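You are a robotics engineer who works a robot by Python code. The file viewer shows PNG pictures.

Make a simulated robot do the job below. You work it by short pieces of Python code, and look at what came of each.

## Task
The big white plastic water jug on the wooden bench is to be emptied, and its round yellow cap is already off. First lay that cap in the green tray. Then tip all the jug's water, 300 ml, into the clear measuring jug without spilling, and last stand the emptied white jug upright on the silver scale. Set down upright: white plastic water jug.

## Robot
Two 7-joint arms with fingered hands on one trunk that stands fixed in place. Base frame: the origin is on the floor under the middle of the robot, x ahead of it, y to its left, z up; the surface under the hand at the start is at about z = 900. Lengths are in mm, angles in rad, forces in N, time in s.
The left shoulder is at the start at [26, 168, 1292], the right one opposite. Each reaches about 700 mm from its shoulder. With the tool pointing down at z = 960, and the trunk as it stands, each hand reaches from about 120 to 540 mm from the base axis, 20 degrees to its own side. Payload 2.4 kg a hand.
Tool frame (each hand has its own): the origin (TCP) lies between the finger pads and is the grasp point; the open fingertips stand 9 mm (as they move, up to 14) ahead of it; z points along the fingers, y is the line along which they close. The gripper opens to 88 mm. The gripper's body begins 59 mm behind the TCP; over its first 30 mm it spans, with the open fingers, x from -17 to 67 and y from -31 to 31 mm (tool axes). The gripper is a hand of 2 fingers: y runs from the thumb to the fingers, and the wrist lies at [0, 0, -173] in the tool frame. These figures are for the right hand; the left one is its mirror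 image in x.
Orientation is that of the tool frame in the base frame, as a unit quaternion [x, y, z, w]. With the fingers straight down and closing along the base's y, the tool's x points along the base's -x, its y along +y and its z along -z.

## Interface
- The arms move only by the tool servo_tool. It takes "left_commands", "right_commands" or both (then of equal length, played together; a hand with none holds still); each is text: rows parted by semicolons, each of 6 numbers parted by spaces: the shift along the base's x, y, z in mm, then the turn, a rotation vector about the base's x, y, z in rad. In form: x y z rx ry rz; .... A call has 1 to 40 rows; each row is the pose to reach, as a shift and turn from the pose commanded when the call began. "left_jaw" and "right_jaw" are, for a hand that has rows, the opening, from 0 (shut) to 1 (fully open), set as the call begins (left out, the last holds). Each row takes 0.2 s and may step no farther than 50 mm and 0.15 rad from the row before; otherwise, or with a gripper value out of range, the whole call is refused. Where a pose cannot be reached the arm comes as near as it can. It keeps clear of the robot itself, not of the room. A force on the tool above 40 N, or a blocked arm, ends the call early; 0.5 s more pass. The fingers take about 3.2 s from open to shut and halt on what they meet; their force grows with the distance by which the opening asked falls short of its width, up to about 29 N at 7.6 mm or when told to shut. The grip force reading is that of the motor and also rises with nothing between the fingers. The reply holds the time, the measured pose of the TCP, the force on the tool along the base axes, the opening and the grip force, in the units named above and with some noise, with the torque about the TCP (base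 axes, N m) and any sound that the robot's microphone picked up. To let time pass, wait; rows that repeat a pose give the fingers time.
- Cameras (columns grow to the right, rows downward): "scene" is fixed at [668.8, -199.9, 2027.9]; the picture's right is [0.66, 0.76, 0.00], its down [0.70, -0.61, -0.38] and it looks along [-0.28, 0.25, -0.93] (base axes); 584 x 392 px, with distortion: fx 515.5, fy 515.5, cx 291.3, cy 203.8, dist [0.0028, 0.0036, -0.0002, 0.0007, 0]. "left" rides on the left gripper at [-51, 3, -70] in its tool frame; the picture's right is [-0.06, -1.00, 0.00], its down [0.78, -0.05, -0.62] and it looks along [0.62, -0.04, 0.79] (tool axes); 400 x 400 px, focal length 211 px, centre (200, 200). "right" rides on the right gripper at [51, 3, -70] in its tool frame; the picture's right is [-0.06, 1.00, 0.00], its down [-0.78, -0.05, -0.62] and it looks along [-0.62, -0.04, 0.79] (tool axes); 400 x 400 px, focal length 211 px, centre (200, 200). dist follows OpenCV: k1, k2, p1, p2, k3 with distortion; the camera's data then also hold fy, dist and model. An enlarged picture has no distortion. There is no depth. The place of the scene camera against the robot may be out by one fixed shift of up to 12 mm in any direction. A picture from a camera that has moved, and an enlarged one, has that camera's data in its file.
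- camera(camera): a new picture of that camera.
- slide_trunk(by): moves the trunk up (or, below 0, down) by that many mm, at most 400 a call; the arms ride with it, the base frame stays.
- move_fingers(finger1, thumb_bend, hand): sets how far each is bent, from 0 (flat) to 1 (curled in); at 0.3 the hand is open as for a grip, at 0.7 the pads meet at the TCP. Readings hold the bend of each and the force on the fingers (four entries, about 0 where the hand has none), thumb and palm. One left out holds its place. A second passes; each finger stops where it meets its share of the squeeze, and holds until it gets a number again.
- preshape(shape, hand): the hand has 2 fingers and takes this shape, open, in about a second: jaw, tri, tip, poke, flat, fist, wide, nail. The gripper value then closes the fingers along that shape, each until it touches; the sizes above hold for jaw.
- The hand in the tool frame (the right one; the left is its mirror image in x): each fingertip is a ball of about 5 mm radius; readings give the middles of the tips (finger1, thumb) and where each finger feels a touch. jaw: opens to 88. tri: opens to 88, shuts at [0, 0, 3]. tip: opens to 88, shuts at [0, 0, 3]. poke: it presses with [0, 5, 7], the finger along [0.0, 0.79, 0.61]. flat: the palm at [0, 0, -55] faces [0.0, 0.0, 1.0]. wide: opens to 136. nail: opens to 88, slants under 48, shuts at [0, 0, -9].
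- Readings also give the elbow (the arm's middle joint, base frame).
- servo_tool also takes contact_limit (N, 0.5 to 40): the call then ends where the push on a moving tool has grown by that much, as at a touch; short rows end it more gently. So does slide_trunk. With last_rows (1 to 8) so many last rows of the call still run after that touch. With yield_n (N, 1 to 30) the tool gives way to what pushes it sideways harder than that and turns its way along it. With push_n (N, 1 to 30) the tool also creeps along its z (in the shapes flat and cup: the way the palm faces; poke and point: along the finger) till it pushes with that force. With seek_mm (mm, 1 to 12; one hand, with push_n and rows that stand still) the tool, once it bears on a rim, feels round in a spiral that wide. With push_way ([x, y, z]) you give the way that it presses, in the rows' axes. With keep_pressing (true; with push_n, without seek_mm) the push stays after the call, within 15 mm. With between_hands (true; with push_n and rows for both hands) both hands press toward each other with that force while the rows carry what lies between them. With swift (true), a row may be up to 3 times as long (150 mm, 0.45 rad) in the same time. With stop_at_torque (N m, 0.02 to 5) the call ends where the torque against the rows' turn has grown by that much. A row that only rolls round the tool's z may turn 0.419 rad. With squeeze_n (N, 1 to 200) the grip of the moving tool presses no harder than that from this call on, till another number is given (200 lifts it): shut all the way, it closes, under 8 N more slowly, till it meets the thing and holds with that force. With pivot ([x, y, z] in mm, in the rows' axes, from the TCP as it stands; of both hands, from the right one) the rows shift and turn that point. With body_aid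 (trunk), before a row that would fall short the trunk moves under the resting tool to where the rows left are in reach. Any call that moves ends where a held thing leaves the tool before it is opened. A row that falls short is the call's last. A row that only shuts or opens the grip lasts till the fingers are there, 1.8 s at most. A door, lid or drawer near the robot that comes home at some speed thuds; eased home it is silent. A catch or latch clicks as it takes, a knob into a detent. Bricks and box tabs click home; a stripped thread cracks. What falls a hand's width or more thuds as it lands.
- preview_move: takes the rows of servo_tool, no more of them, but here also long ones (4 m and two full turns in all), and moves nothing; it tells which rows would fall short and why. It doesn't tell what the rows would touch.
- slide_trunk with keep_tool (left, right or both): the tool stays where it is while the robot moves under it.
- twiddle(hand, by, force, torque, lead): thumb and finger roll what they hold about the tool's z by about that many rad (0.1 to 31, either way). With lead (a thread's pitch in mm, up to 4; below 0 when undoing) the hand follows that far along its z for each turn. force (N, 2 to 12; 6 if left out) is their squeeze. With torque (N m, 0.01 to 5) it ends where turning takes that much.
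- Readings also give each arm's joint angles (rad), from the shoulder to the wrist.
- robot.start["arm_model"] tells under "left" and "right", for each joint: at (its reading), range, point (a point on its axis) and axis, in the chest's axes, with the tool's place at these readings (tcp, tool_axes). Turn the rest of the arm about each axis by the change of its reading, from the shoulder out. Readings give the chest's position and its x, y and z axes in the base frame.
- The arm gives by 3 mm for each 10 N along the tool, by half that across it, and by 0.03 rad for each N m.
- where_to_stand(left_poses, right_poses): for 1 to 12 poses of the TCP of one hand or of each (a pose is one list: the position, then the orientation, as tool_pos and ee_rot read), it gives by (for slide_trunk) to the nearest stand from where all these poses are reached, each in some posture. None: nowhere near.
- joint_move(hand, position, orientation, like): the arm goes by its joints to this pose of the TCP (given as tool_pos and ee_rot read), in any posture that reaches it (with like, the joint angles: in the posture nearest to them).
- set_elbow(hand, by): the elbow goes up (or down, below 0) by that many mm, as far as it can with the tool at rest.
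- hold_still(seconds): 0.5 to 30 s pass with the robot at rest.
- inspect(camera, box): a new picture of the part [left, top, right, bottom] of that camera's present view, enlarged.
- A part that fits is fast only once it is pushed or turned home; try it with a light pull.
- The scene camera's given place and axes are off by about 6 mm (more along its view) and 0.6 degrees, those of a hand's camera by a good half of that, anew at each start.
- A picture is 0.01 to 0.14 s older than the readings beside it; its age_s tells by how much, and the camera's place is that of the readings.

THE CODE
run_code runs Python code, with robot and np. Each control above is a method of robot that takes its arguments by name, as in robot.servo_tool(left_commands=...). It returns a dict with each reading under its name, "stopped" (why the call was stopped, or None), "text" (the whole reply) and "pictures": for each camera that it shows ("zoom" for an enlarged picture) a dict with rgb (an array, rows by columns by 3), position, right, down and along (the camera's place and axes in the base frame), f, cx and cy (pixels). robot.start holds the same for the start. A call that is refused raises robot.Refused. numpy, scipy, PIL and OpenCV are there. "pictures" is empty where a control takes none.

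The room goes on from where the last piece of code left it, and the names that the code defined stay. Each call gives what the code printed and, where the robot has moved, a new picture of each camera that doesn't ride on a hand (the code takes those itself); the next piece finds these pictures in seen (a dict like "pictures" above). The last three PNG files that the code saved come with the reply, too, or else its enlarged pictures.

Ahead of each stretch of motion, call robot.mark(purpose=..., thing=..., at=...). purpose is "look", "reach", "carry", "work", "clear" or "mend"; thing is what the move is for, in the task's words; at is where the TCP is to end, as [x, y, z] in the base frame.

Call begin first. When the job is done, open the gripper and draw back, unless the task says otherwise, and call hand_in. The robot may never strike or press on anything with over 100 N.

Request:
begin()

```text
The code runs in /workdir/runs/start0.
clock: 0.0
left_tool_pos: [334.4, 202.2, 1372.2]
left_ee_rot: [0.0, 1.0, 0.0, -0.001]
left_contact_force: [-0.3, 1.4, 1.2]
left_torque: [0.01, -0.01, 0.01]
left_gripper_width: 87.7
left_grasp_force: 0.3
left_shape: jaw
left_bend: [0.3, 0.3]
left_finger forces: [0.0, 0.0, 0.0, 0.1, 0.0, 0.0]
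left_fingertips: [[0.5, 49.0, 2.7], [-0.4, -50.5, 3.1]]
left_joint angles: [2.354, 0.857, -1.66, 1.63, -1.018, 2.011, -0.695]
left_elbow: [172.1, 355.3, 1431.1]
right_tool_pos: [416.0, -74.8, 1367.3]
right_ee_rot: [0.0, 1.0, 0.0, 0.001]
right_contact_force: [0.0, -1.0, 0.4]
right_torque: [0.02, -0.02, 0.02]
right_gripper_width: 88.0
right_grasp_force: 0.0
right_shape: jaw
right_bend: [0.3, 0.3]
right_finger forces: [0.0, 0.1, 0.1, 0.1, 0.0, 0.1]
right_fingertips: [[-0.3, 48.8, 3.9], [0.3, -48.9, 1.9]]
right_joint angles: [2.117, 0.342, -1.471, 1.136, 1.929, -2.011, -0.672]
right_elbow: [255.7, -231.9, 1428.2]
trunk travel left (down, up): [-521.0, 329.0]
chest position: [10.6, 0.2, 1291.9]
chest axes: [[0.9996, 0.0, -0.0281], [0.0, 1.0, -0.0007], [0.0281, 0.0007, 0.9996]]
at 0 s; pictures: scene
```

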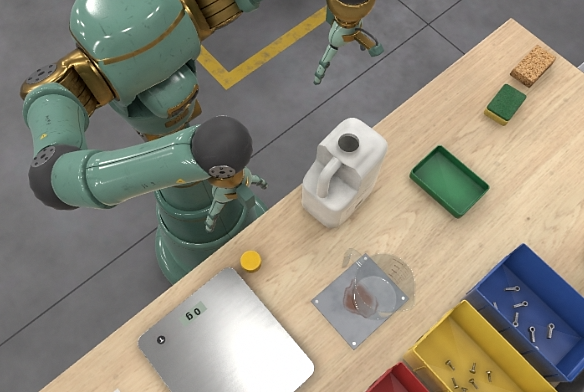

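```python
import numpy as np, cv2, json
from PIL import Image
print(robot.start.keys())
print(robot.start['arm_model'])
print({k:v for k,v in robot.start['pictures']['scene'].items() if k!='rgb'})
def save(p,name,s=1):
    im=Image.fromarray(np.asarray(p['rgb']).astype(np.uint8))
    if s!=1: im=im.resize((int(im.width*s),int(im.height*s)),Image.LANCZOS)
    im.save(name)
z=robot.inspect(camera='scene',box=[280,100,420,240]); print(z['text']); Z1=z['pictures']['zoom']; print({k:v for k,v in Z1.items() if k!='rgb'},Z1['rgb'].shape); save(Z1,'z1.png')
L0=robot.camera(camera='left')['pictures']['left']; save(L0,'l0.png',2)
R0=robot.camera(camera='right')['pictures']['right']; save(R0,'r0.png',2)
```

```text
dict_keys(['stopped', 'text', 'clock', 'left_tool_pos', 'left_ee_rot', 'left_contact_force', 'left_torque', 'left_gripper_width', 'left_grasp_force', 'left_shape', 'left_bend', 'left_finger forces', 'left_fingertips', 'left_joint angles', 'left_elbow', 'right_tool_pos', 'right_ee_rot', 'right_contact_force', 'right_torque', 'right_gripper_width', 'right_grasp_force', 'right_shape', 'right_bend', 'right_finger forces', 'right_fingertips', 'right_joint angles', 'right_elbow', 'trunk travel left (down, up)', 'chest position', 'chest axes', 'pictures', 'arm_model'])
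{'left': {'at': [2.35532, 0.85765, -1.65911, 1.62944, -1.01735, 2.01132, -0.69429], 'range': [[-1.15192, 2.96706], [-0.40143, 2.56563], [-2.56563, 2.56563], [0.03491, 2.51327], [-2.86234, 2.86234], [-2.00713, 2.00713], [-3.00197, 3.00197]], 'point': [[15.7, 102.8, 0.4], [15.7, 166.9, 0.4], [53.1, 228.3, 38.1], [156.8, 353.5, 138.9], [215.6, 317.6, 187.8], [311.6, 199.6, 263.0], [313.3, 199.6, 208.1]], 'axis': [[0.0, -1.0, -0.0007], [-0.7088, -0.0005, 0.7054], [-0.4614, -0.756, -0.4642], [0.659, 0.0582, -0.7499], [-0.5659, 0.6952, -0.4433], [0.7679, 0.6401, 0.0236], [-0.0303, -0.0006, 0.9995]], 'slides': [False, False, False, False, False, False, False], 'tcp': [316.8, 199.7, 90.0], 'tool_axes': [[-0.9995, -0.0004, -0.0303], [-0.0004, 1.0, 0.0006], [0.0303, 0.0006, -0.9995]]}, 'right': {'at': [2.11708, 0.34261, -1.47131, 1.13673, 1.92929, -2.01027, -0.67178], 'range': [[-1.15192, 2.96706], [-0.40143, 2.56563], [-2.56563, 2.56563], [0.03491, 2.51327], [-2.86234, 2.86234], [-2.00713, 2.00713], [-3.00197, 3.00197]], 'point': [[15.7, -104.6, 0.2], [15.7, -168.7, 0.2], [80.8, -196.0, 40.1], [239.2, -233.9, 140.3], [300.4, -196.5, 185.0], [393.7, -76.2, 260.1], [395.4, -76.2, 205.1]], 'axis': [[0.0, -1.0, -0.0007], [0.5224, 0.0006, -0.8527], [0.8031, -0.3363, 0.4918], [-0.5483, -0.0942, 0.831], [0.5492, 0.7088, 0.4427], [0.7829, -0.6217, 0.024], [0.0308, 0.0002, -0.9995]], 'slides': [False, False, False, False, False, False, False], 'tcp': [399.0, -76.2, 87.1], 'tool_axes': [[-0.9995, -0.0008, -0.0308], [-0.0008, 1.0, 0.0001], [0.0308, 0.0002, -0.9995]]}}
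{'position': array([ 668.8, -199.9, 2027.9]), 'right': array([0.6554, 0.7552, 0.    ]), 'down': array([ 0.6994, -0.607 , -0.3773]), 'along': array([-0.285 ,  0.2473, -0.9261]), 'f': 515.5, 'cx': 291.3, 'cy': 203.8, 'fy': 515.5, 'dist': array([ 0.0028,  0.0036, -0.0002,  0.0007,  0.    ]), 'model': 'radial', 'age_s': 0.091}
2.80 times; it has an f, cx and cy of its own
{'position': array([ 668.8, -199.9, 2027.9]), 'right': array([0.6554, 0.7552, 0.    ]), 'down': array([ 0.6994, -0.607 , -0.3773]), 'along': array([-0.285 ,  0.2473, -0.9261]), 'f': 1442.0, 'cx': 127.9, 'cy': 290.1, 'age_s': 0.091} (391, 584, 3)
at 0 s; pictures: z1.png, l0.png, r0.png
```

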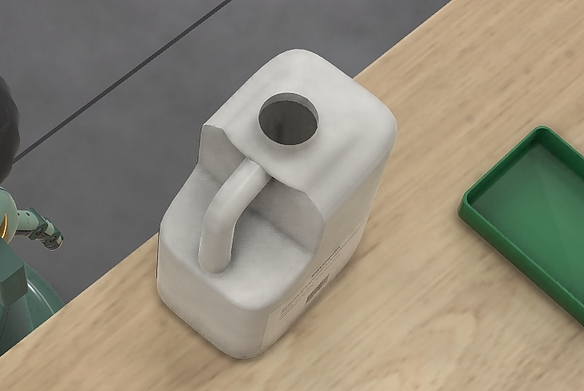

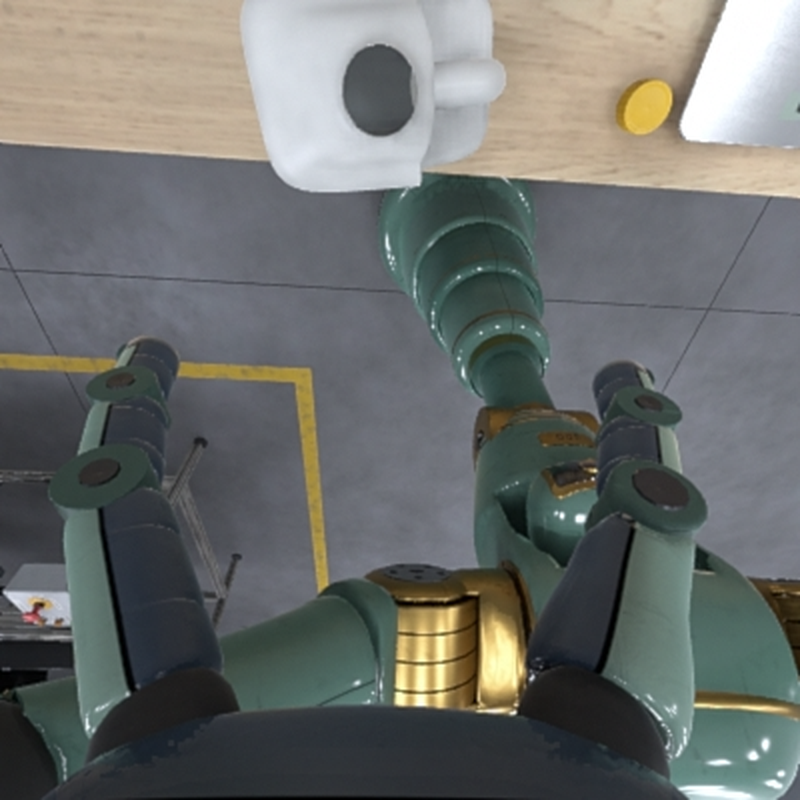

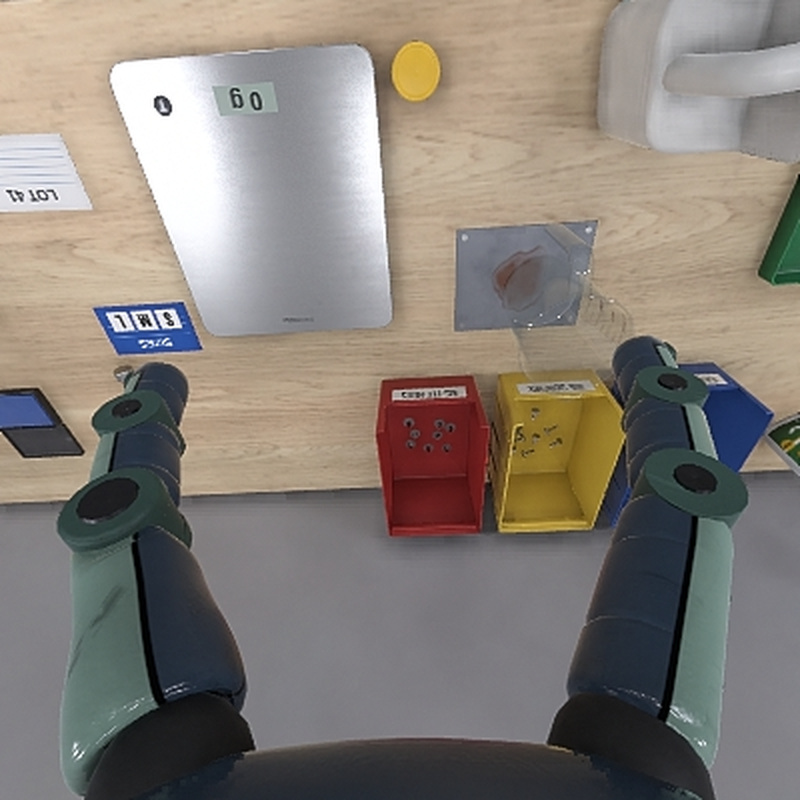

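```python
for P in (L0,R0): print({k:v for k,v in P.items() if k!='rgb'})
def zoom(cam,box,name,s=1):
    z=robot.inspect(camera=cam,box=box); p=z['pictures']['zoom']; save(p,name,s); print(name,{k:v for k,v in p.items() if k in('f','cx','cy')},p['rgb'].shape); return p
Z2=zoom('scene',[300,235,435,355],'z2.png',2)
Z3=zoom('right',[215,95,335,215],'z3.png',2)
Z4=zoom('right',[280,0,400,120],'z4.png',2)
```

```text
{'position': array([ 386. ,  205.2, 1443.3]), 'right': array([ 6.210e-02, -9.981e-01,  4.000e-04]), 'down': array([-0.7836, -0.0485,  0.6195]), 'along': array([-0.6182, -0.0387, -0.7851]), 'f': 211.2, 'cx': 200.0, 'cy': 200.0, 'age_s': 0.084}
{'position': array([ 365.9,  -70.1, 1436.5]), 'right': array([ 0.061 ,  0.9981, -0.0012]), 'down': array([ 0.7836, -0.047 ,  0.6195]), 'along': array([ 0.6183, -0.0387, -0.785 ]), 'f': 211.2, 'cx': 200.0, 'cy': 200.0, 'age_s': 0.102}
z2.png {'f': 1682.1, 'cx': 43.5, 'cy': -101.8} (391, 584, 3)
z3.png {'f': 704.1, 'cx': -50.0, 'cy': 350.0} (400, 400, 3)
z4.png {'f': 704.1, 'cx': -266.7, 'cy': 666.7} (400, 400, 3)
at 0 s; pictures: z2.png, z3.png, z4.png
```

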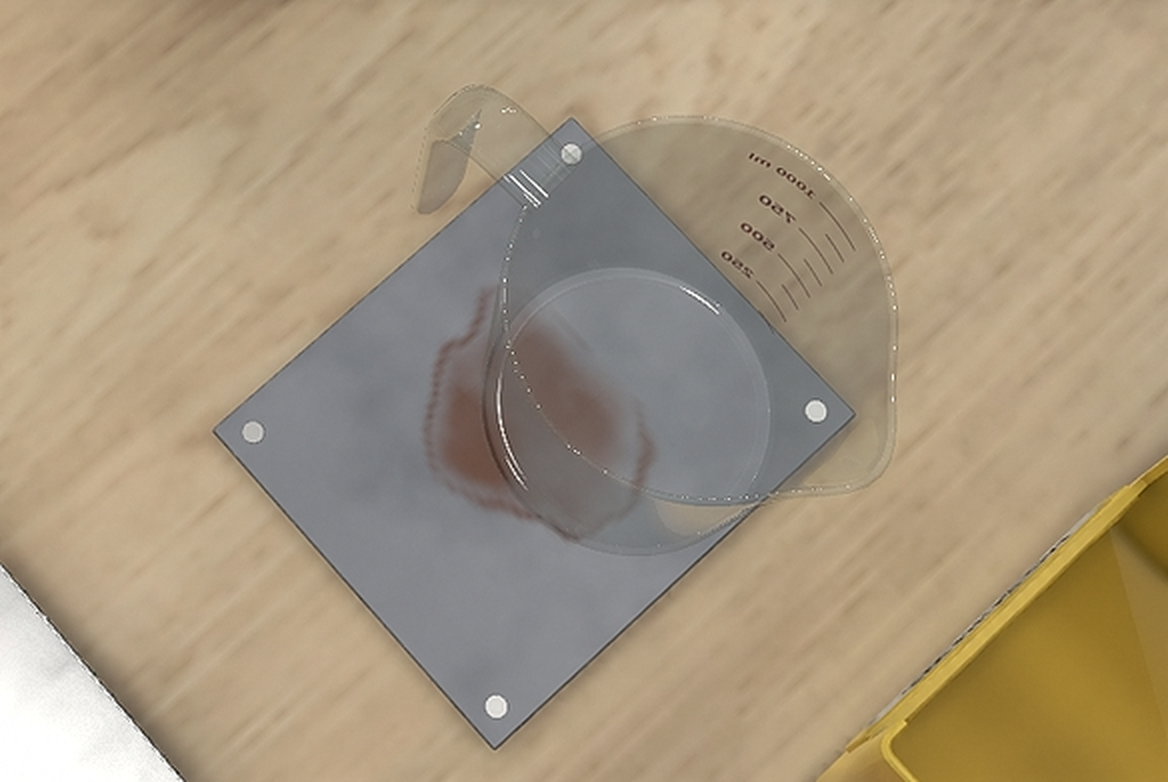

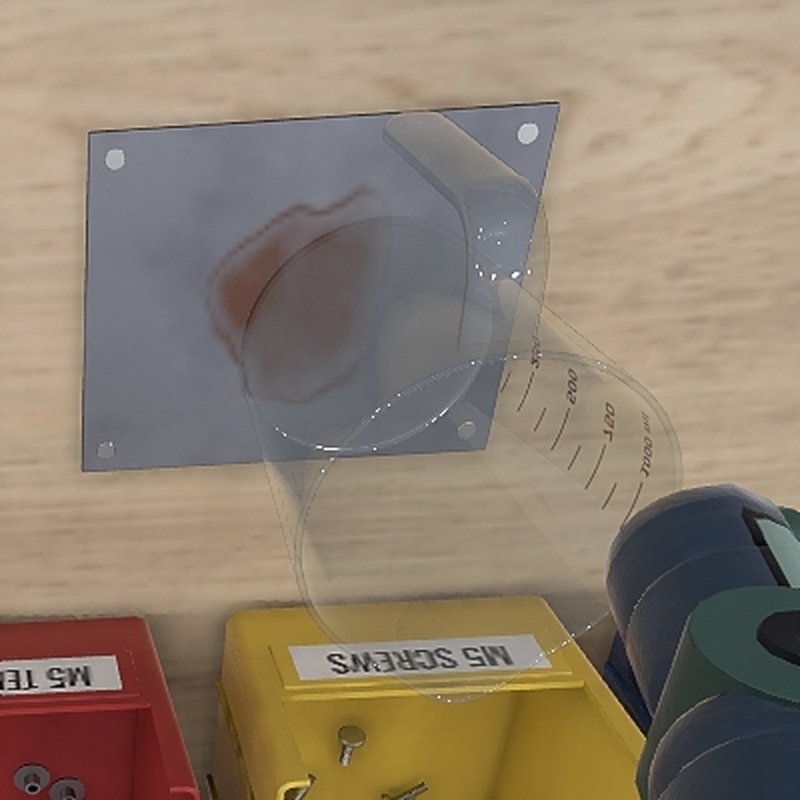

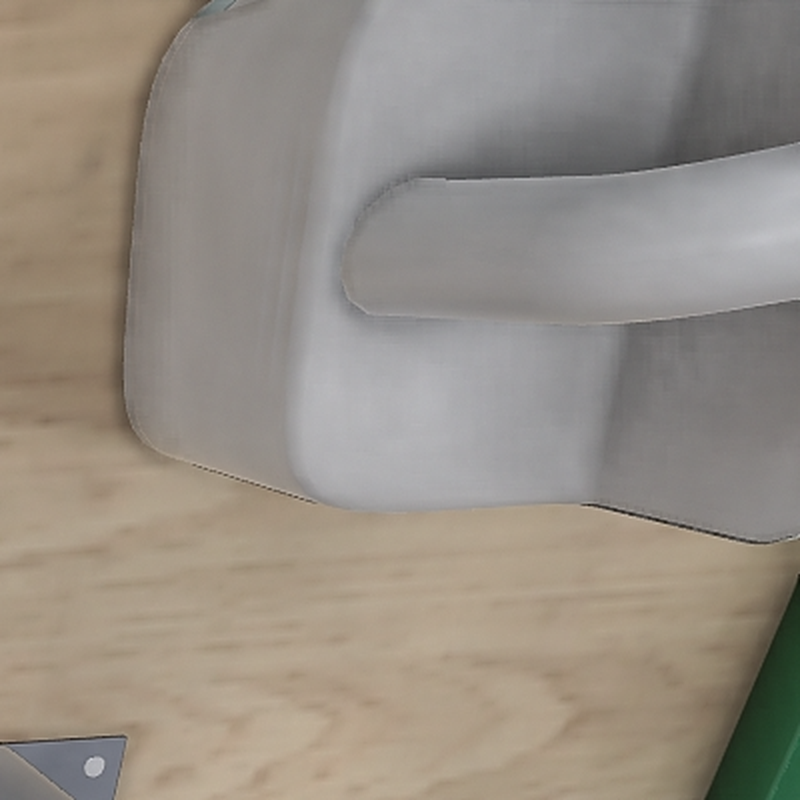

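```python
S0=robot.start['pictures']['scene']
def ray(p,u,v):
    d=np.array(p['right'])*(u-p['cx'])/p['f']+np.array(p['down'])*(v-p['cy'])/p['f']+np.array(p['along'])
    return np.array(p['position'],float),d/np.linalg.norm(d)
def onz(p,u,v,z):
    o,d=ray(p,u,v); return o+d*(z-o[2])/d[2]
def proj(p,X):
    X=np.asarray(X,float)-np.array(p['position']); w=X@np.array(p['along'])
    return np.stack([p['cx']+p['f']*(X@np.array(p['right']))/w,p['cy']+p['f']*(X@np.array(p['down']))/w],-1)
def tri(*obs):
    A=np.zeros((3,3));b=np.zeros(3);rs=[ray(*o) for o in obs]
    for o,d in rs:
        M=np.eye(3)-np.outer(d,d);A+=M;b+=M@o
    X=np.linalg.solve(A,b); return X,[round(float(np.linalg.norm(np.cross(X-o,d))),1) for o,d in rs]
np.set_printoptions(precision=3,suppress=True)
Z5=zoom('left',[110,0,260,110],'z5.png',2)
Z6=zoom('scene',[295,110,400,235],'z6.png',2)
Z7=zoom('right',[170,0,240,70],'z7.png',2)
# plate dots
for a,b in [((253,432),(115,159)),((571,154),(527,133)),((816,411),(466,430)),((496,707),(106,450))]:
    print(tri((Z2,a[0]/2,a[1]/2),(Z3,b[0]/2,b[1]/2)), onz(Z2,a[0]/2,a[1]/2,902), onz(Z3,b[0]/2,b[1]/2,902))
```

```text
z5.png {'f': 563.3, 'cx': 240.0, 'cy': 533.3} (400, 400, 3)
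z6.png {'f': 1614.6, 'cx': 116.1, 'cy': 293.7} (391, 584, 3)
z7.png {'f': 1207.1, 'cx': 171.4, 'cy': 1142.9} (400, 400, 3)
(array([533.829,  -5.705, 908.777]), [3.5, 3.5]) [532.748  -8.127 902.   ] [536.498  -1.279 902.   ]
(array([533.418, 140.57 , 912.696]), [4.0, 4.0]) [533.201 139.695 902.   ] [536.299 149.194 902.   ]
(array([650.99 , 140.443, 913.345]), [4.1, 4.1]) [651.593 139.62  902.   ] [657.056 149.478 902.   ]
(array([651.679,  -6.133, 911.25 ]), [3.9, 3.9]) [651.268  -8.48  902.   ] [657.351  -1.044 902.   ]
at 0 s; pictures: z5.png, z6.png, z7.png
```

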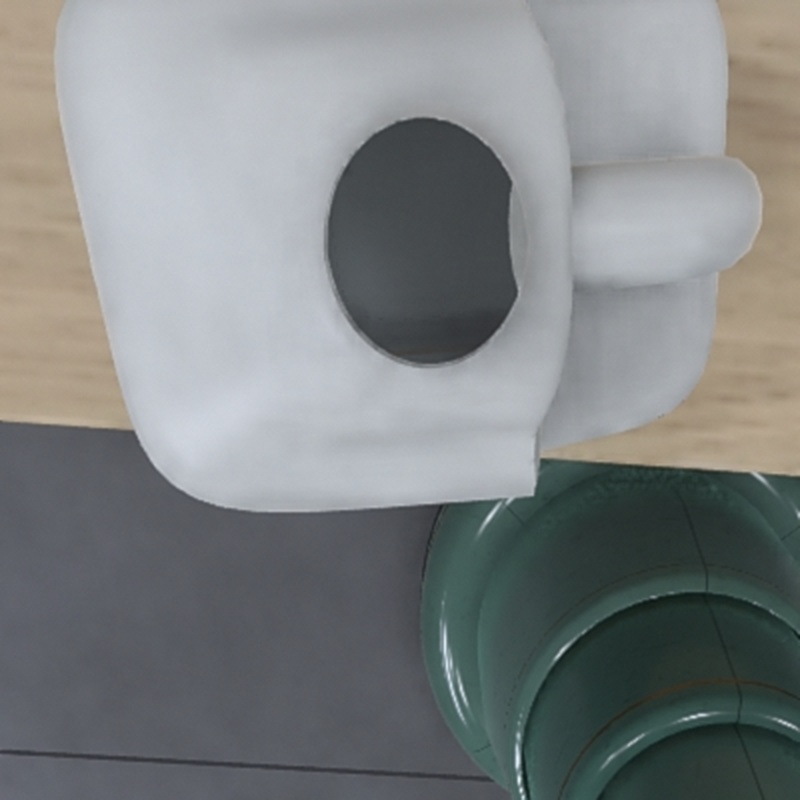

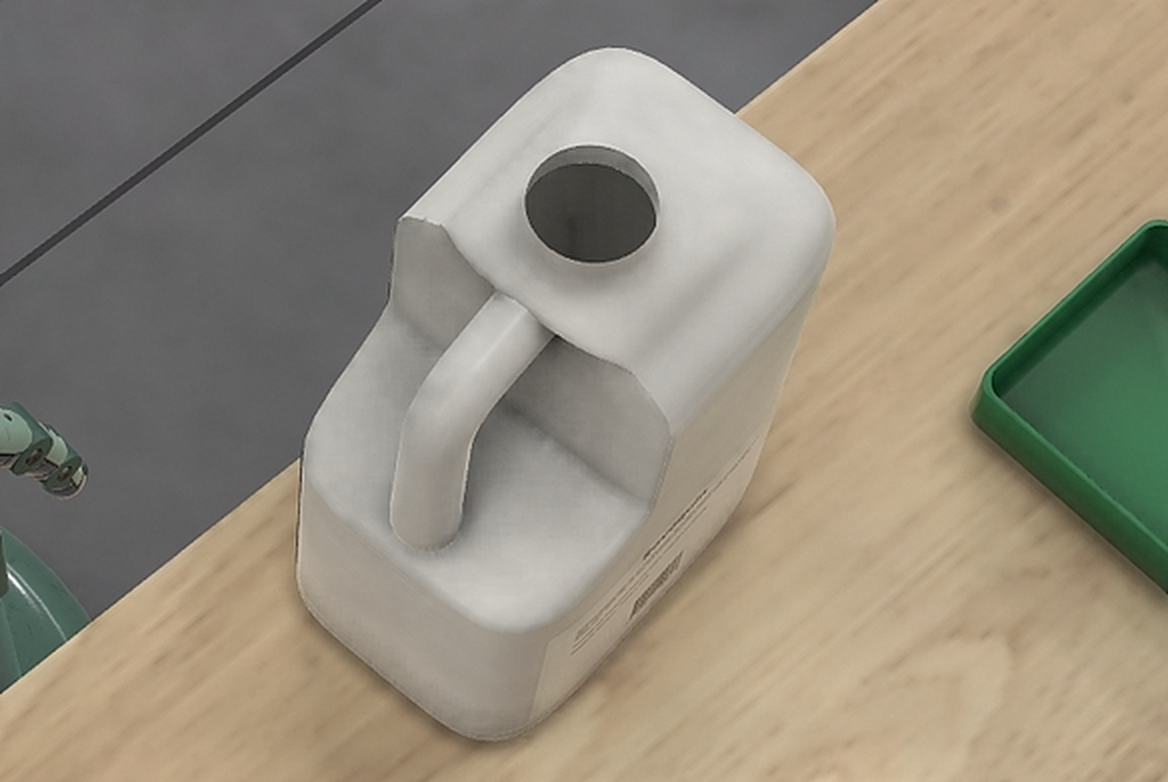

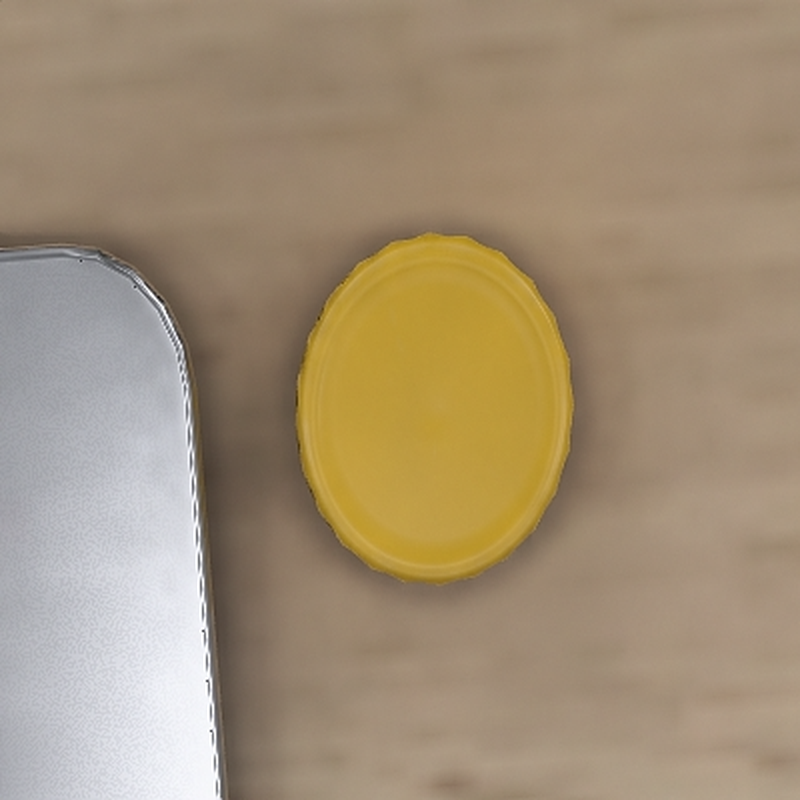

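```python
Z8=zoom('scene',[210,230,300,295],'z8.png',2)
Z9=zoom('left',[290,20,360,90],'z9.png',2)
Z10=zoom('scene',[125,255,325,391],'z10.png',2)
print('mouth',tri((Z6,592/2,205/2),(Z5,426/2,242/2)))
print('cap R',onz(Z7,435/2,408/2,915))
print('handle foot',tri((Z6,425/2,548/2),(Z4,352/2,300/2)))
print('corner',tri((Z6,399/2,218/2),(Z5,535/2,496/2)))
```

```text
z8.png {'f': 3102.6, 'cx': 510.5, 'cy': -157.6} (391, 584, 3)
z9.png {'f': 1207.1, 'cx': -514.3, 'cy': 1028.6} (400, 400, 3)
z10.png {'f': 1483.6, 'cx': 482.8, 'cy': -147.4} (391, 584, 3)
mouth (array([ 370.717,  214.396, 1127.264]), [3.8, 3.8])
cap R [370.483 -55.291 915.   ]
handle foot (array([ 393.657,  125.615, 1038.98 ]), [4.0, 4.0])
corner (array([ 312.337,  183.928, 1075.709]), [0.7, 0.7])
at 0 s; pictures: z8.png, z9.png, z10.png
```

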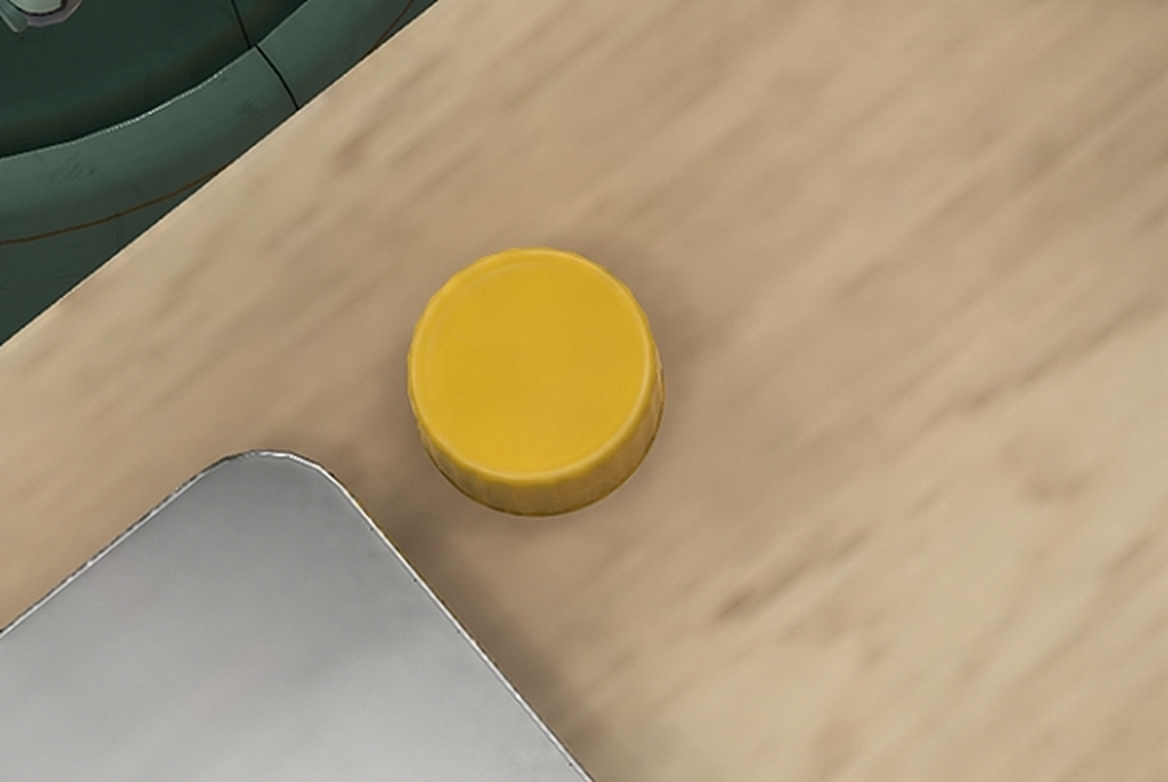

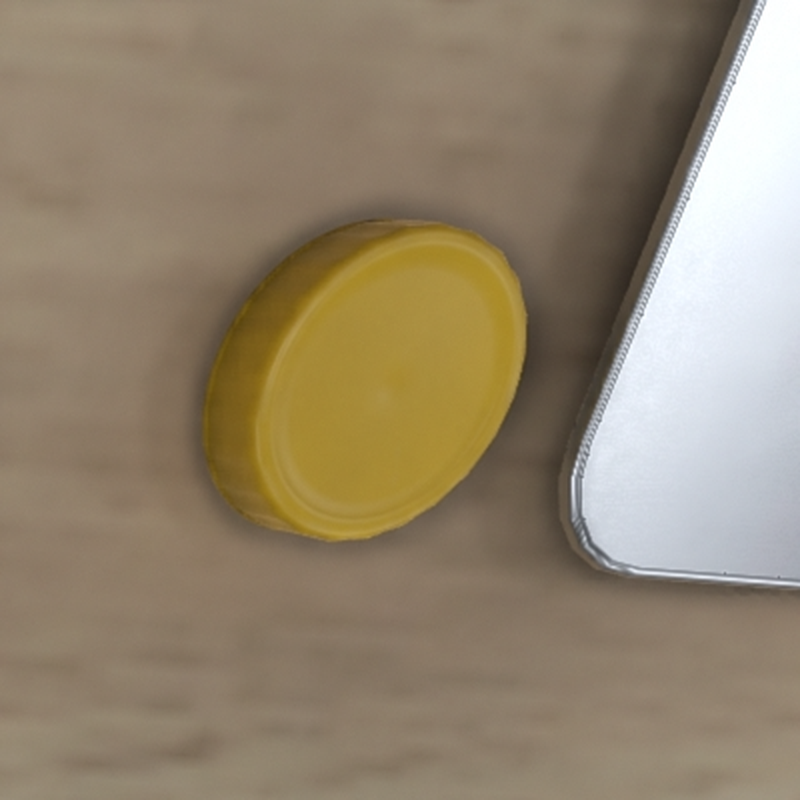

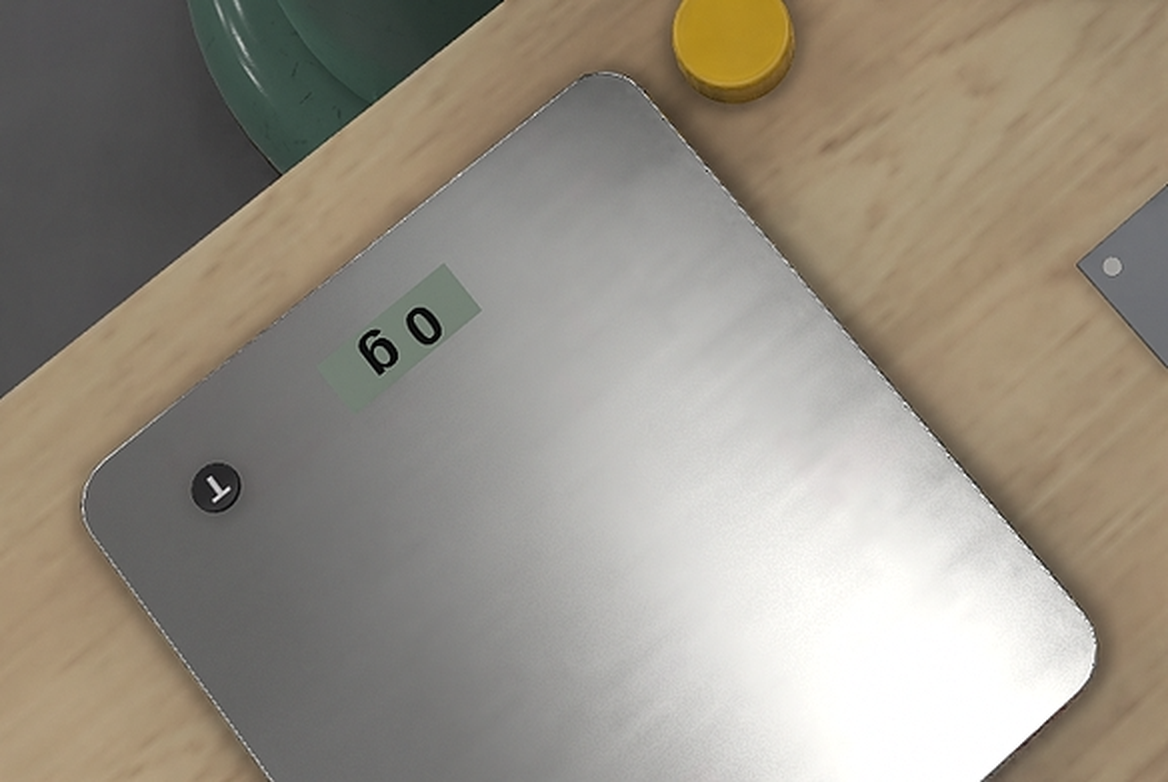

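```python
print('cap top',tri((Z8,531/2,364/2),(Z9,390/2,384/2),(Z7,435/2,408/2)))
print('cap top LR',tri((Z9,390/2,384/2),(Z7,435/2,408/2)))
for z in (915,920):
  print(z,onz(Z8,531/2,364/2,z),onz(Z9,390/2,384/2,z),onz(Z7,435/2,408/2,z))
print('cap dia',onz(Z7,297/2,408/2,918),onz(Z7,573/2,408/2,918),onz(Z7,435/2,233/2,918),onz(Z7,435/2,584/2,918))
c=onz(Z8,531/2,364/2,918); print(proj(Z8,c)*2,proj(Z8,c-[0,0,18])*2)
print('T',tri((Z10,216/2,487/2),(R0,163/2,105/2)))
print('disp',tri((Z10,445/2,263/2),(R0,274/2,84/2)))
for uv in [(600,72),(82,505),(1098,655)]: print('scale',onz(Z10,uv[0]/2,uv[1]/2,920))
for uv in [(110,62),(372,44),(392,327),(207,335)]: print('scale R',onz(R0,uv[0]/2,uv[1]/2,920))
Z11=zoom('scene',[395,135,505,225],'z11.png',2)
for uv in [(440,145),(490,186),(459,218),(410,176)]: print('tray',onz(S0,*uv,925))
for uv in [(300,590),(490,742),(740,505)]: print('jugbase',onz(Z6,uv[0]/2,uv[1]/2,900))
print('meas base',onz(Z2,630/2,410/2,903),onz(Z3,367/2,334/2,903))
for z in (1020,1040,1060,1080): print(z,'rim',onz(Z2,700/2,308/2,z),onz(Z2,503/2,290/2,z),onz(Z2,897/2,320/2,z))
print('edge',onz(S0,70,391,900),onz(S0,512,19,900))
```

```text
cap top (array([368.884, -56.981, 906.352]), [2.9, 0.5, 2.6])
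cap top LR (array([369.773, -55.068, 909.225]), [0.8, 0.8])
915 [369.464 -60.442 915.   ] [369.195 -52.192 915.   ] [370.483 -55.291 915.   ]
920 [370.809 -61.069 920.   ] [369.354 -49.756 920.   ] [370.439 -55.433 920.   ]
cap dia [369.03  -78.727 918.   ] [371.884 -32.029 918.   ] [347.85  -54.534 918.   ] [394.869 -56.286 918.   ]
[530.895 363.816] [537.913 390.296]
T (array([ 381.152, -311.437,  918.366]), [0.6, 0.6])
disp (array([ 370.411, -197.626,  914.764]), [2.0, 2.0])
scale [ 350.697 -109.681  920.   ]
scale [ 354.421 -352.11   920.   ]
scale [ 635.064 -108.149  920.   ]
scale R [ 345.477 -347.072  920.   ]
scale R [347.657 -95.885 920.   ]
scale R [644.821 -98.75  920.   ]
scale R [ 641.736 -356.307  920.   ]
z11.png {'f': 2243.3, 'cx': -397.7, 'cy': 299.0} (391, 584, 3)
tray [449.334 467.513 925.   ]
tray [600.523 475.742 925.   ]
tray [606.944 360.985 925.   ]
tray [459.601 352.831 925.   ]
jugbase [339.251 119.899 900.   ]
jugbase [430.844 132.833 900.   ]
jugbase [422.927 269.668 900.   ]
meas base [610.401  92.352 903.   ] [611.038 101.558 903.   ]
1020 rim [ 608.111   99.966 1020.   ] [ 564.73    58.504 1020.   ] [ 650.025  142.599 1020.   ]
1040 rim [ 609.315   94.015 1040.   ] [ 566.795   53.376 1040.   ] [ 650.397  135.803 1040.   ]
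1060 rim [ 610.519   88.065 1060.   ] [ 568.86    48.248 1060.   ] [ 650.77   129.007 1060.   ]
1080 rim [ 611.723   82.115 1080.   ] [ 570.925   43.121 1080.   ] [ 651.143  122.21  1080.   ]
edge [ 337.388 -515.348  900.   ] [304.933 924.265 900.   ]
at 0 s; pictures: z11.png
```

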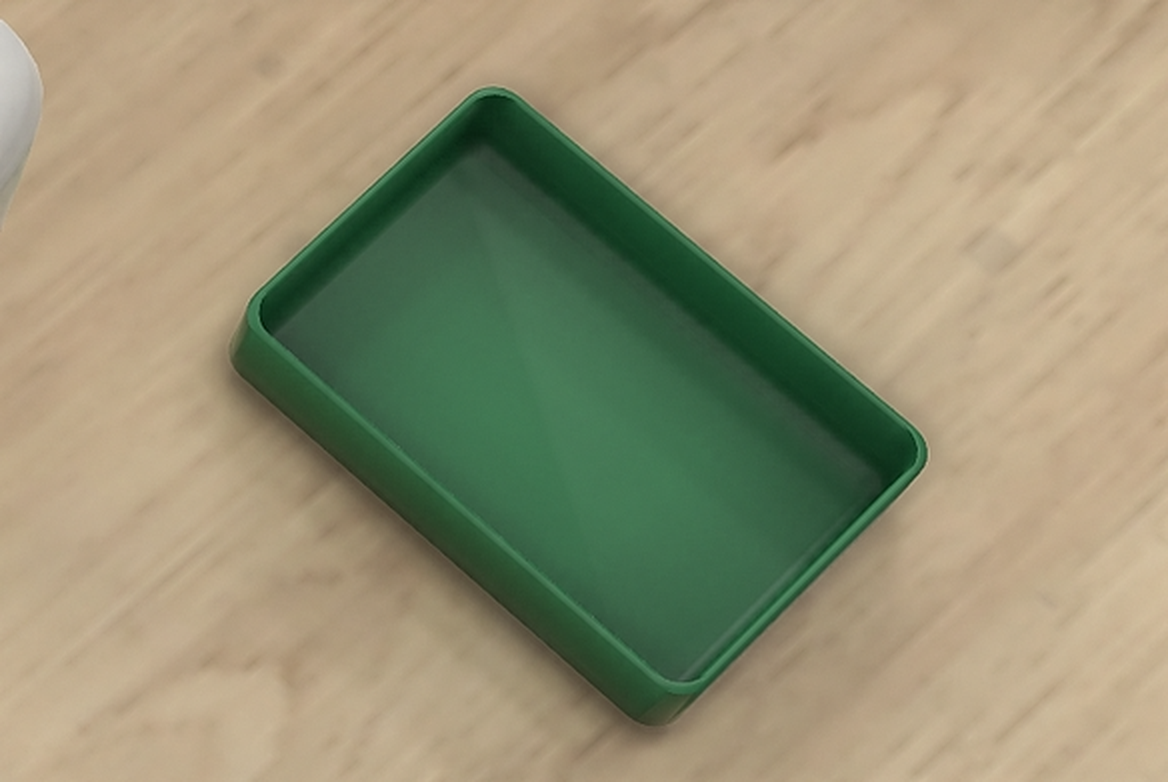

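```python
from scipy.spatial.transform import Rotation as Rot, Slerp
from scipy.optimize import least_squares
AM=robot.start['arm_model']; last=robot.start
def fk(hand,q,st=None):
    st=st or last; m=AM[hand]; R=np.eye(3); t=np.zeros(3); pts=[]
    for i in range(7):
        p=np.array(m['point'][i]); a=np.array(m['axis'][i]); a=a/np.linalg.norm(a)
        pts.append(R@p+t)
        Ri=Rot.from_rotvec(a*(q[i]-m['at'][i])).as_matrix()
        t=R@(p-Ri@p)+t; R=R@Ri
    C=np.array(st['chest axes']).T; c=np.array(st['chest position'])
    return C@(R@np.array(m['tcp'])+t)+c, C@R@np.array(m['tool_axes']).T, [C@p+c for p in pts]
for h in('left','right'):
    p,R,pts=fk(h,last[h+'_joint angles']); print(p,R,np.array(pts))
def Rtool(az,lean):
    # fingers down, leaned by lean (deg) so that they point toward azimuth az (deg)
    return (Rot.from_euler('z',az,degrees=True)*Rot.from_euler('y',-lean,degrees=True)*Rot.from_quat([0,1,0,0]))
def pose(p,R): return [float(x) for x in p]+[float(x) for x in R.as_quat()]
for lean in (0,15,25,35):
    r=robot.where_to_stand(left_poses=[pose([370,-55,912],Rtool(-45,lean)),pose([510,412,916],Rtool(35,lean))]); print(lean,r['text'])
def row(p0,R0,p,R): return ' '.join('%.2f'%v for v in (np.array(p)-p0))+' '+' '.join('%.4f'%v for v in (R*R0.inv()).as_rotvec())
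cmd={h:[np.array(last[h+'_tool_pos']),Rot.from_quat(last[h+'_ee_rot'])] for h in('left','right')}
rows=[row(*cmd['left'],p,R) for p,R in [([330,40,1180],Rtool(-25,15)),([345,-30,990],Rtool(-45,30)),([370,-55,912],Rtool(-45,30)),([420,0,1170],Rtool(-25,30)),([500,250,1170],Rtool(10,30)),([510,412,916],Rtool(35,30))]]
r=robot.preview_move(left_commands='; '.join(rows)); print(r)
```

```text
[ 330.011  199.845 1372.186] [[-1.     0.001  0.001]
 [ 0.001  1.     0.001]
 [-0.001  0.001 -1.   ]] [[  26.305  103.    1291.787]
 [  26.305  167.1   1291.742]
 [  64.827  228.492 1328.31 ]
 [ 171.521  353.67  1425.964]
 [ 231.749  317.716 1473.051]
 [ 329.911  199.631 1545.263]
 [ 329.993  199.667 1490.337]]
[ 411.874  -75.878 1367.861] [[-1.    -0.001  0.002]
 [-0.001  1.    -0.001]
 [-0.002 -0.001 -1.   ]] [[  26.299 -104.4   1291.732]
 [  26.299 -168.5   1291.777]
 [  92.512 -195.725 1329.854]
 [ 253.687 -233.442 1425.595]
 [ 316.119 -196.021 1468.541]
 [ 411.488  -75.687 1540.941]
 [ 411.626  -75.748 1485.915]]
0 by: None
15 by: -200.0
25 by: -300.0
35 by: -300.0
{'stopped': None, 'text': 'every row is in reach\nleft fingertips at the last pose, as now bent (base frame): [[482.0, 451.0, 914.0], [538.0, 370.0, 914.0]]', 'every row is in reach': '', 'left fingertips at the last pose, as now bent (base frame)': [[482.0, 451.0, 914.0], [538.0, 370.0, 914.0]], 'pictures': {}}
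at 0 s; pictures: scene
```

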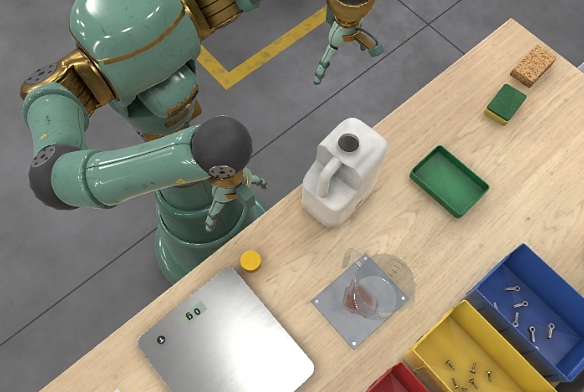

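```python
OFF={'left':np.array([4.4,2.3,0]),'right':np.array([4.1,1.1,-0.5])}
def ik(hand,p,R,q0,st=None,w=0.5,elz=None,dz=0):
    rg=np.array(AM[hand]['range']); Rm=R.as_matrix(); q0=np.clip(np.array(q0,float),rg[:,0]+1e-3,rg[:,1]-1e-3)
    def f(q):
        pp,RR,pts=fk(hand,q,st); e=np.r_[pp+OFF[hand]+[0,0,dz]-p,200*Rot.from_matrix(RR@Rm.T).as_rotvec(),w*(q-q0)]
        if elz is not None: e=np.r_[e,0.05*(pts[3][2]+dz-elz)]
        return e
    s=least_squares(f,q0,bounds=(rg[:,0],rg[:,1]),max_nfev=60)
    return s.x,np.linalg.norm(s.fun[:6])
def follow(hand,wps,q0,n=8,show=True,**k):
    q=np.array(q0); out=[]
    for (p0,R0_),(p1,R1) in zip(wps[:-1],wps[1:]):
        sl=Slerp([0,1],Rot.concatenate([R0_,R1]))
        for s in np.linspace(0,1,n+1)[1:]:
            q,e=ik(hand,np.array(p0)*(1-s)+np.array(p1)*s,sl(s),q,**k); out.append(q)
        pts=fk(hand,q)[2]
        if show: print(np.array(p1),'e%.1f'%e,q.round(2),'el',pts[3].round(),'wr',pts[5].round())
    return out
wps=[cmd['left'],([330,40,1180],Rtool(-25,15)),([345,-30,990],Rtool(-45,30)),([370,-55,912],Rtool(-45,30)),([420,0,1170],Rtool(-25,30)),([500,250,1170],Rtool(10,30)),([510,412,916],Rtool(35,30))]
o=follow('left',wps,last['left_joint angles'])
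for lean in (0,15,25,30,35,45):
    print(lean,robot.where_to_stand(left_poses=[pose([370,-55,912],Rtool(-45,lean))])['text'],robot.where_to_stand(left_poses=[pose([510,412,916],Rtool(35,lean))])['text'])
```

```text
[ 330   40 1180] e0.0 [ 1.98  0.62 -1.76  2.19 -1.53  1.31 -0.44] el [ 246.  303. 1376.] wr [ 285.   57. 1347.]
[345 -30 990] e0.0 [ 1.46  0.43 -2.02  2.01 -2.44  0.9  -0.4 ] el [ 279.  257. 1245.] wr [ 279.   29. 1140.]
[370 -55 912] e0.0 [ 1.28  0.26 -2.06  1.63 -2.52  0.73 -0.45] el [ 276.  215. 1195.] wr [ 304.    4. 1062.]
[ 420    0 1170] e0.0 [ 1.86  0.5  -1.77  1.94 -1.85  1.15 -0.47] el [ 269.  274. 1351.] wr [ 337.   34. 1320.]
[ 500  250 1170] e0.0 [ 1.87  0.95 -1.85  1.67 -1.84  1.18 -0.6 ] el [ 201.  371. 1333.] wr [ 410.  233. 1320.]
[510 412 916] e0.0 [ 1.22  0.73 -1.91  0.74 -1.83  0.58 -0.6 ] el [ 226.  328. 1202.] wr [ 435.  360. 1066.]
0 by: -100.0 by: None
15 by: -100.0 by: -300.0
25 by: 0.0 by: -300.0
30 by: 0.0 by: -300.0
35 by: 0.0 by: -300.0
45 by: 0.0 by: -200.0
at 0 s; pictures: scene
```

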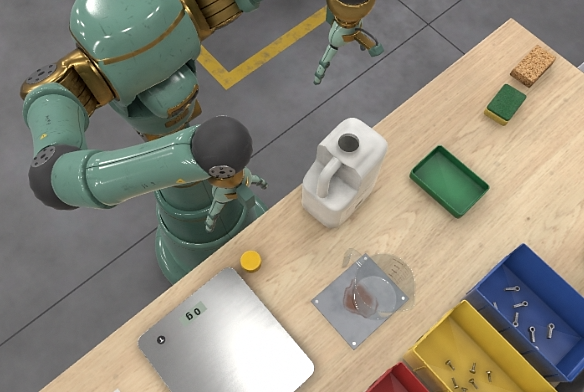

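```python
from scipy.interpolate import CubicSpline, PchipInterpolator
from scipy.spatial.transform import RotationSpline
def path(hand,wps,v=36,w=0.11,nmin=3,start=None):
    W=[start or cmd[hand]]+[[np.array(p,float),R] for p,R in wps]
    d=[max(np.linalg.norm(b[0]-a[0])/v,(b[1]*a[1].inv()).magnitude()/w,1e-3) for a,b in zip(W[:-1],W[1:])]
    t=np.r_[0,np.cumsum(d)]; P=np.array([a[0] for a in W]); Rs=Rot.concatenate([a[1] for a in W])
    fp=PchipInterpolator(t,P); fr=Slerp(t,Rs)
    n=max(nmin,int(np.ceil(t[-1]))+3)
    k=np.arange(n)+0.5; sp=np.minimum(1,np.minimum(k,n-k)/3.0); s=np.cumsum(sp)/sp.sum()*t[-1]; s=np.minimum(s,t[-1])
    return [(fp(x),fr(x)) for x in s]
def rows_of(hand,ps): return '; '.join(row(*cmd[hand],p,R) for p,R in ps)
def brief(r,hands):
    print('t',r.get('clock'),'stopped',r['stopped'],'chest',r.get('chest position'))
    for h in hands: print(h,{k[len(h)+1:]:v for k,v in r.items() if k.startswith(h+'_')})
    ex=[l for l in r['text'].split('\n') if not l.startswith(('left_','right_','clock','chest','trunk travel'))]
    if ex: print(ex)
def run(paths,**kw):
    global last
    n=max(len(p) for p in paths.values()); paths={h:list(p)+[p[-1]]*(n-len(p)) for h,p in paths.items()}
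    r=robot.servo_tool(**{h+'_commands':rows_of(h,p) for h,p in paths.items()},**kw); last=r
    for h,p in paths.items():
        if r['stopped']: cmd[h]=[np.array(r[h+'_tool_pos']),Rot.from_quat(r[h+'_ee_rot'])]
        else: cmd[h]=[np.array(p[-1][0]),p[-1][1]]
    brief(r,paths.keys()); return r
def cam(h,name=None,s=2):
    p=robot.camera(camera=h)['pictures'][h]
    if name: save(p,name,s)
    return p
Rcap=Rtool(-45,30)
ps=path('left',[([352,-37,985],Rcap)])
print(len(ps),robot.preview_move(left_commands=rows_of('left',ps))['text'])
robot.mark(purpose='reach',thing='round yellow cap',at=[370,-55,912])
r=run({'left':ps},left_jaw=0.75)
L1=cam('left','l1.png')
```

```text
16 every row is in reach
left fingertips at the last pose, as now bent (base frame): [[386.0, -5.0, 983.0], [316.0, -75.0, 983.0]]
t 4.3 stopped None chest [11.6, 0.1, 1292.6]
left {'tool_pos': [352.1, -37.3, 987.0], 'ee_rot': [0.369, 0.892, -0.098, 0.24], 'contact_force': [-0.4, 0.2, 0.3], 'torque': [0.01, -0.04, 0.02], 'gripper_width': 64.9, 'grasp_force': 0.0, 'shape': 'jaw', 'bend': [0.4, 0.4], 'finger forces': [0.0, 0.0, 0.0, 0.0, 0.0, 0.0], 'fingertips': [[0.0, 37.9, 2.9], [-0.3, -38.5, 2.9]], 'joint angles': [1.447, 0.405, -2.012, 1.96, -2.433, 0.887, -0.424], 'elbow': [279.6, 250.5, 1244.5]}
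["left joints allow a turn about the tool's z of: [3.316, -4.538]"]
at 4 s; pictures: scene, l1.png
```

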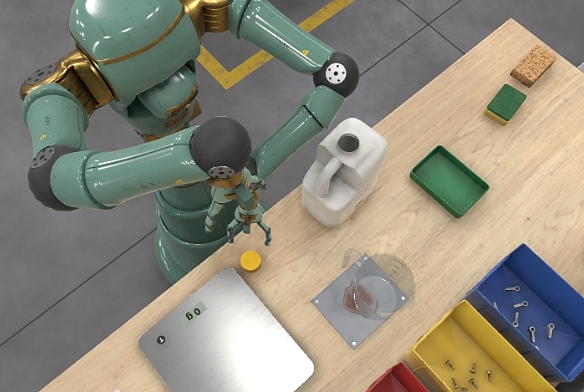

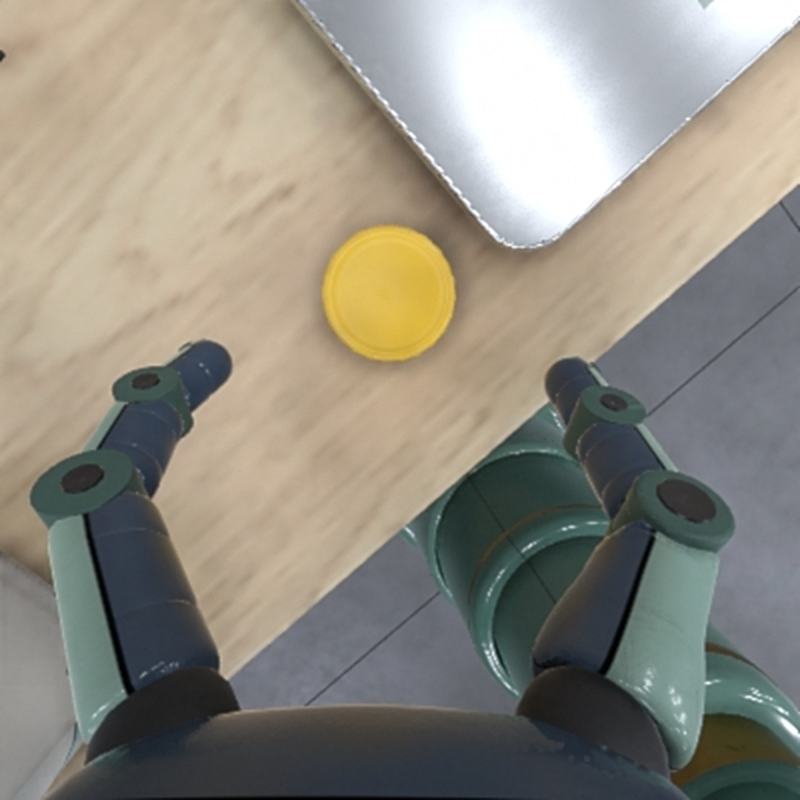

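```python
print(L1['position'])
print(tri((L1,389/2,293/2),(Z9,390/2,384/2)), tri((L1,389/2,293/2),(Z9,390/2,384/2),(Z7,435/2,408/2)))
for z in (905,910,915,920):
    a,b=onz(L1,322/2,293/2,z),onz(L1,456/2,293/2,z); c,d=onz(Z7,297/2,408/2,z),onz(Z7,573/2,408/2,z)
    print(z,(a+b)/2,np.linalg.norm(a-b),np.linalg.norm(c-d))
print('scale corner',[onz(L1,u/2,v/2,918) for u,v in[(295,0),(490,232),(525,250),(560,235),(799,20)]])
print('table edge',[[onz(L1,u/2,v/2,z) for u,v in[(230,678),(799,185)]] for z in (895,900)])
print('table edge L0',[[onz(L0,u/2,v/2,z) for u,v in[(0,144),(799,197)]] for z in (895,900)])
R1=cam('right','r1.png')
Z12=zoom('scene',[215,195,305,285],'z12.png',2)
p,R=np.array(last['left_tool_pos']),Rot.from_quat(last['left_ee_rot'])
tips=p+R.apply(last['left_fingertips']); print(tips,proj(Z12,tips)*2,proj(R1,tips)*2)
```

```text
[ 361.4  -40.5 1073.1]
(array([371.179, -51.648, 917.317]), [2.0, 2.0]) (array([371.032, -53.761, 912.277]), [2.7, 1.9, 1.5])
905 [373.953 -53.173 905.   ] 51.94694134458547 47.95839846304872
910 [373.579 -52.796 910.   ] 50.401821138024346 47.50723761203228
915 [373.206 -52.419 915.   ] 48.85670093146322 47.05607676101582
920 [372.833 -52.042 920.   ] 47.31158072490207 46.60491590999937
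scale corner [array([462.068, -91.585, 918.   ]), array([364.868, -92.812, 918.   ]), array([351.864, -98.251, 918.   ]), array([ 347.484, -110.901,  918.   ]), array([ 347.49 , -215.546,  918.   ])]
table edge [[array([294.809, 118.137, 895.   ]), array([ 295.17 , -207.497,  895.   ])], [array([296.678, 113.684, 900.   ]), array([ 297.029, -202.809,  900.   ])]]
table edge L0 [[array([290.551, 647.202, 895.   ]), array([ 293.328, -280.164,  895.   ])], [array([291.421, 643.171, 900.   ]), array([ 294.173, -275.738,  900.   ])]]
z12.png {'f': 2243.3, 'cx': 428.1, 'cy': 38.1} (391, 584, 3)
[[379.891 -11.481 984.577]
 [326.135 -65.77  984.552]] [[663.418 392.523]
 [352.    373.017]] [[470.288  87.629]
 [404.014   8.245]]
at 4 s; pictures: r1.png, z12.png
```

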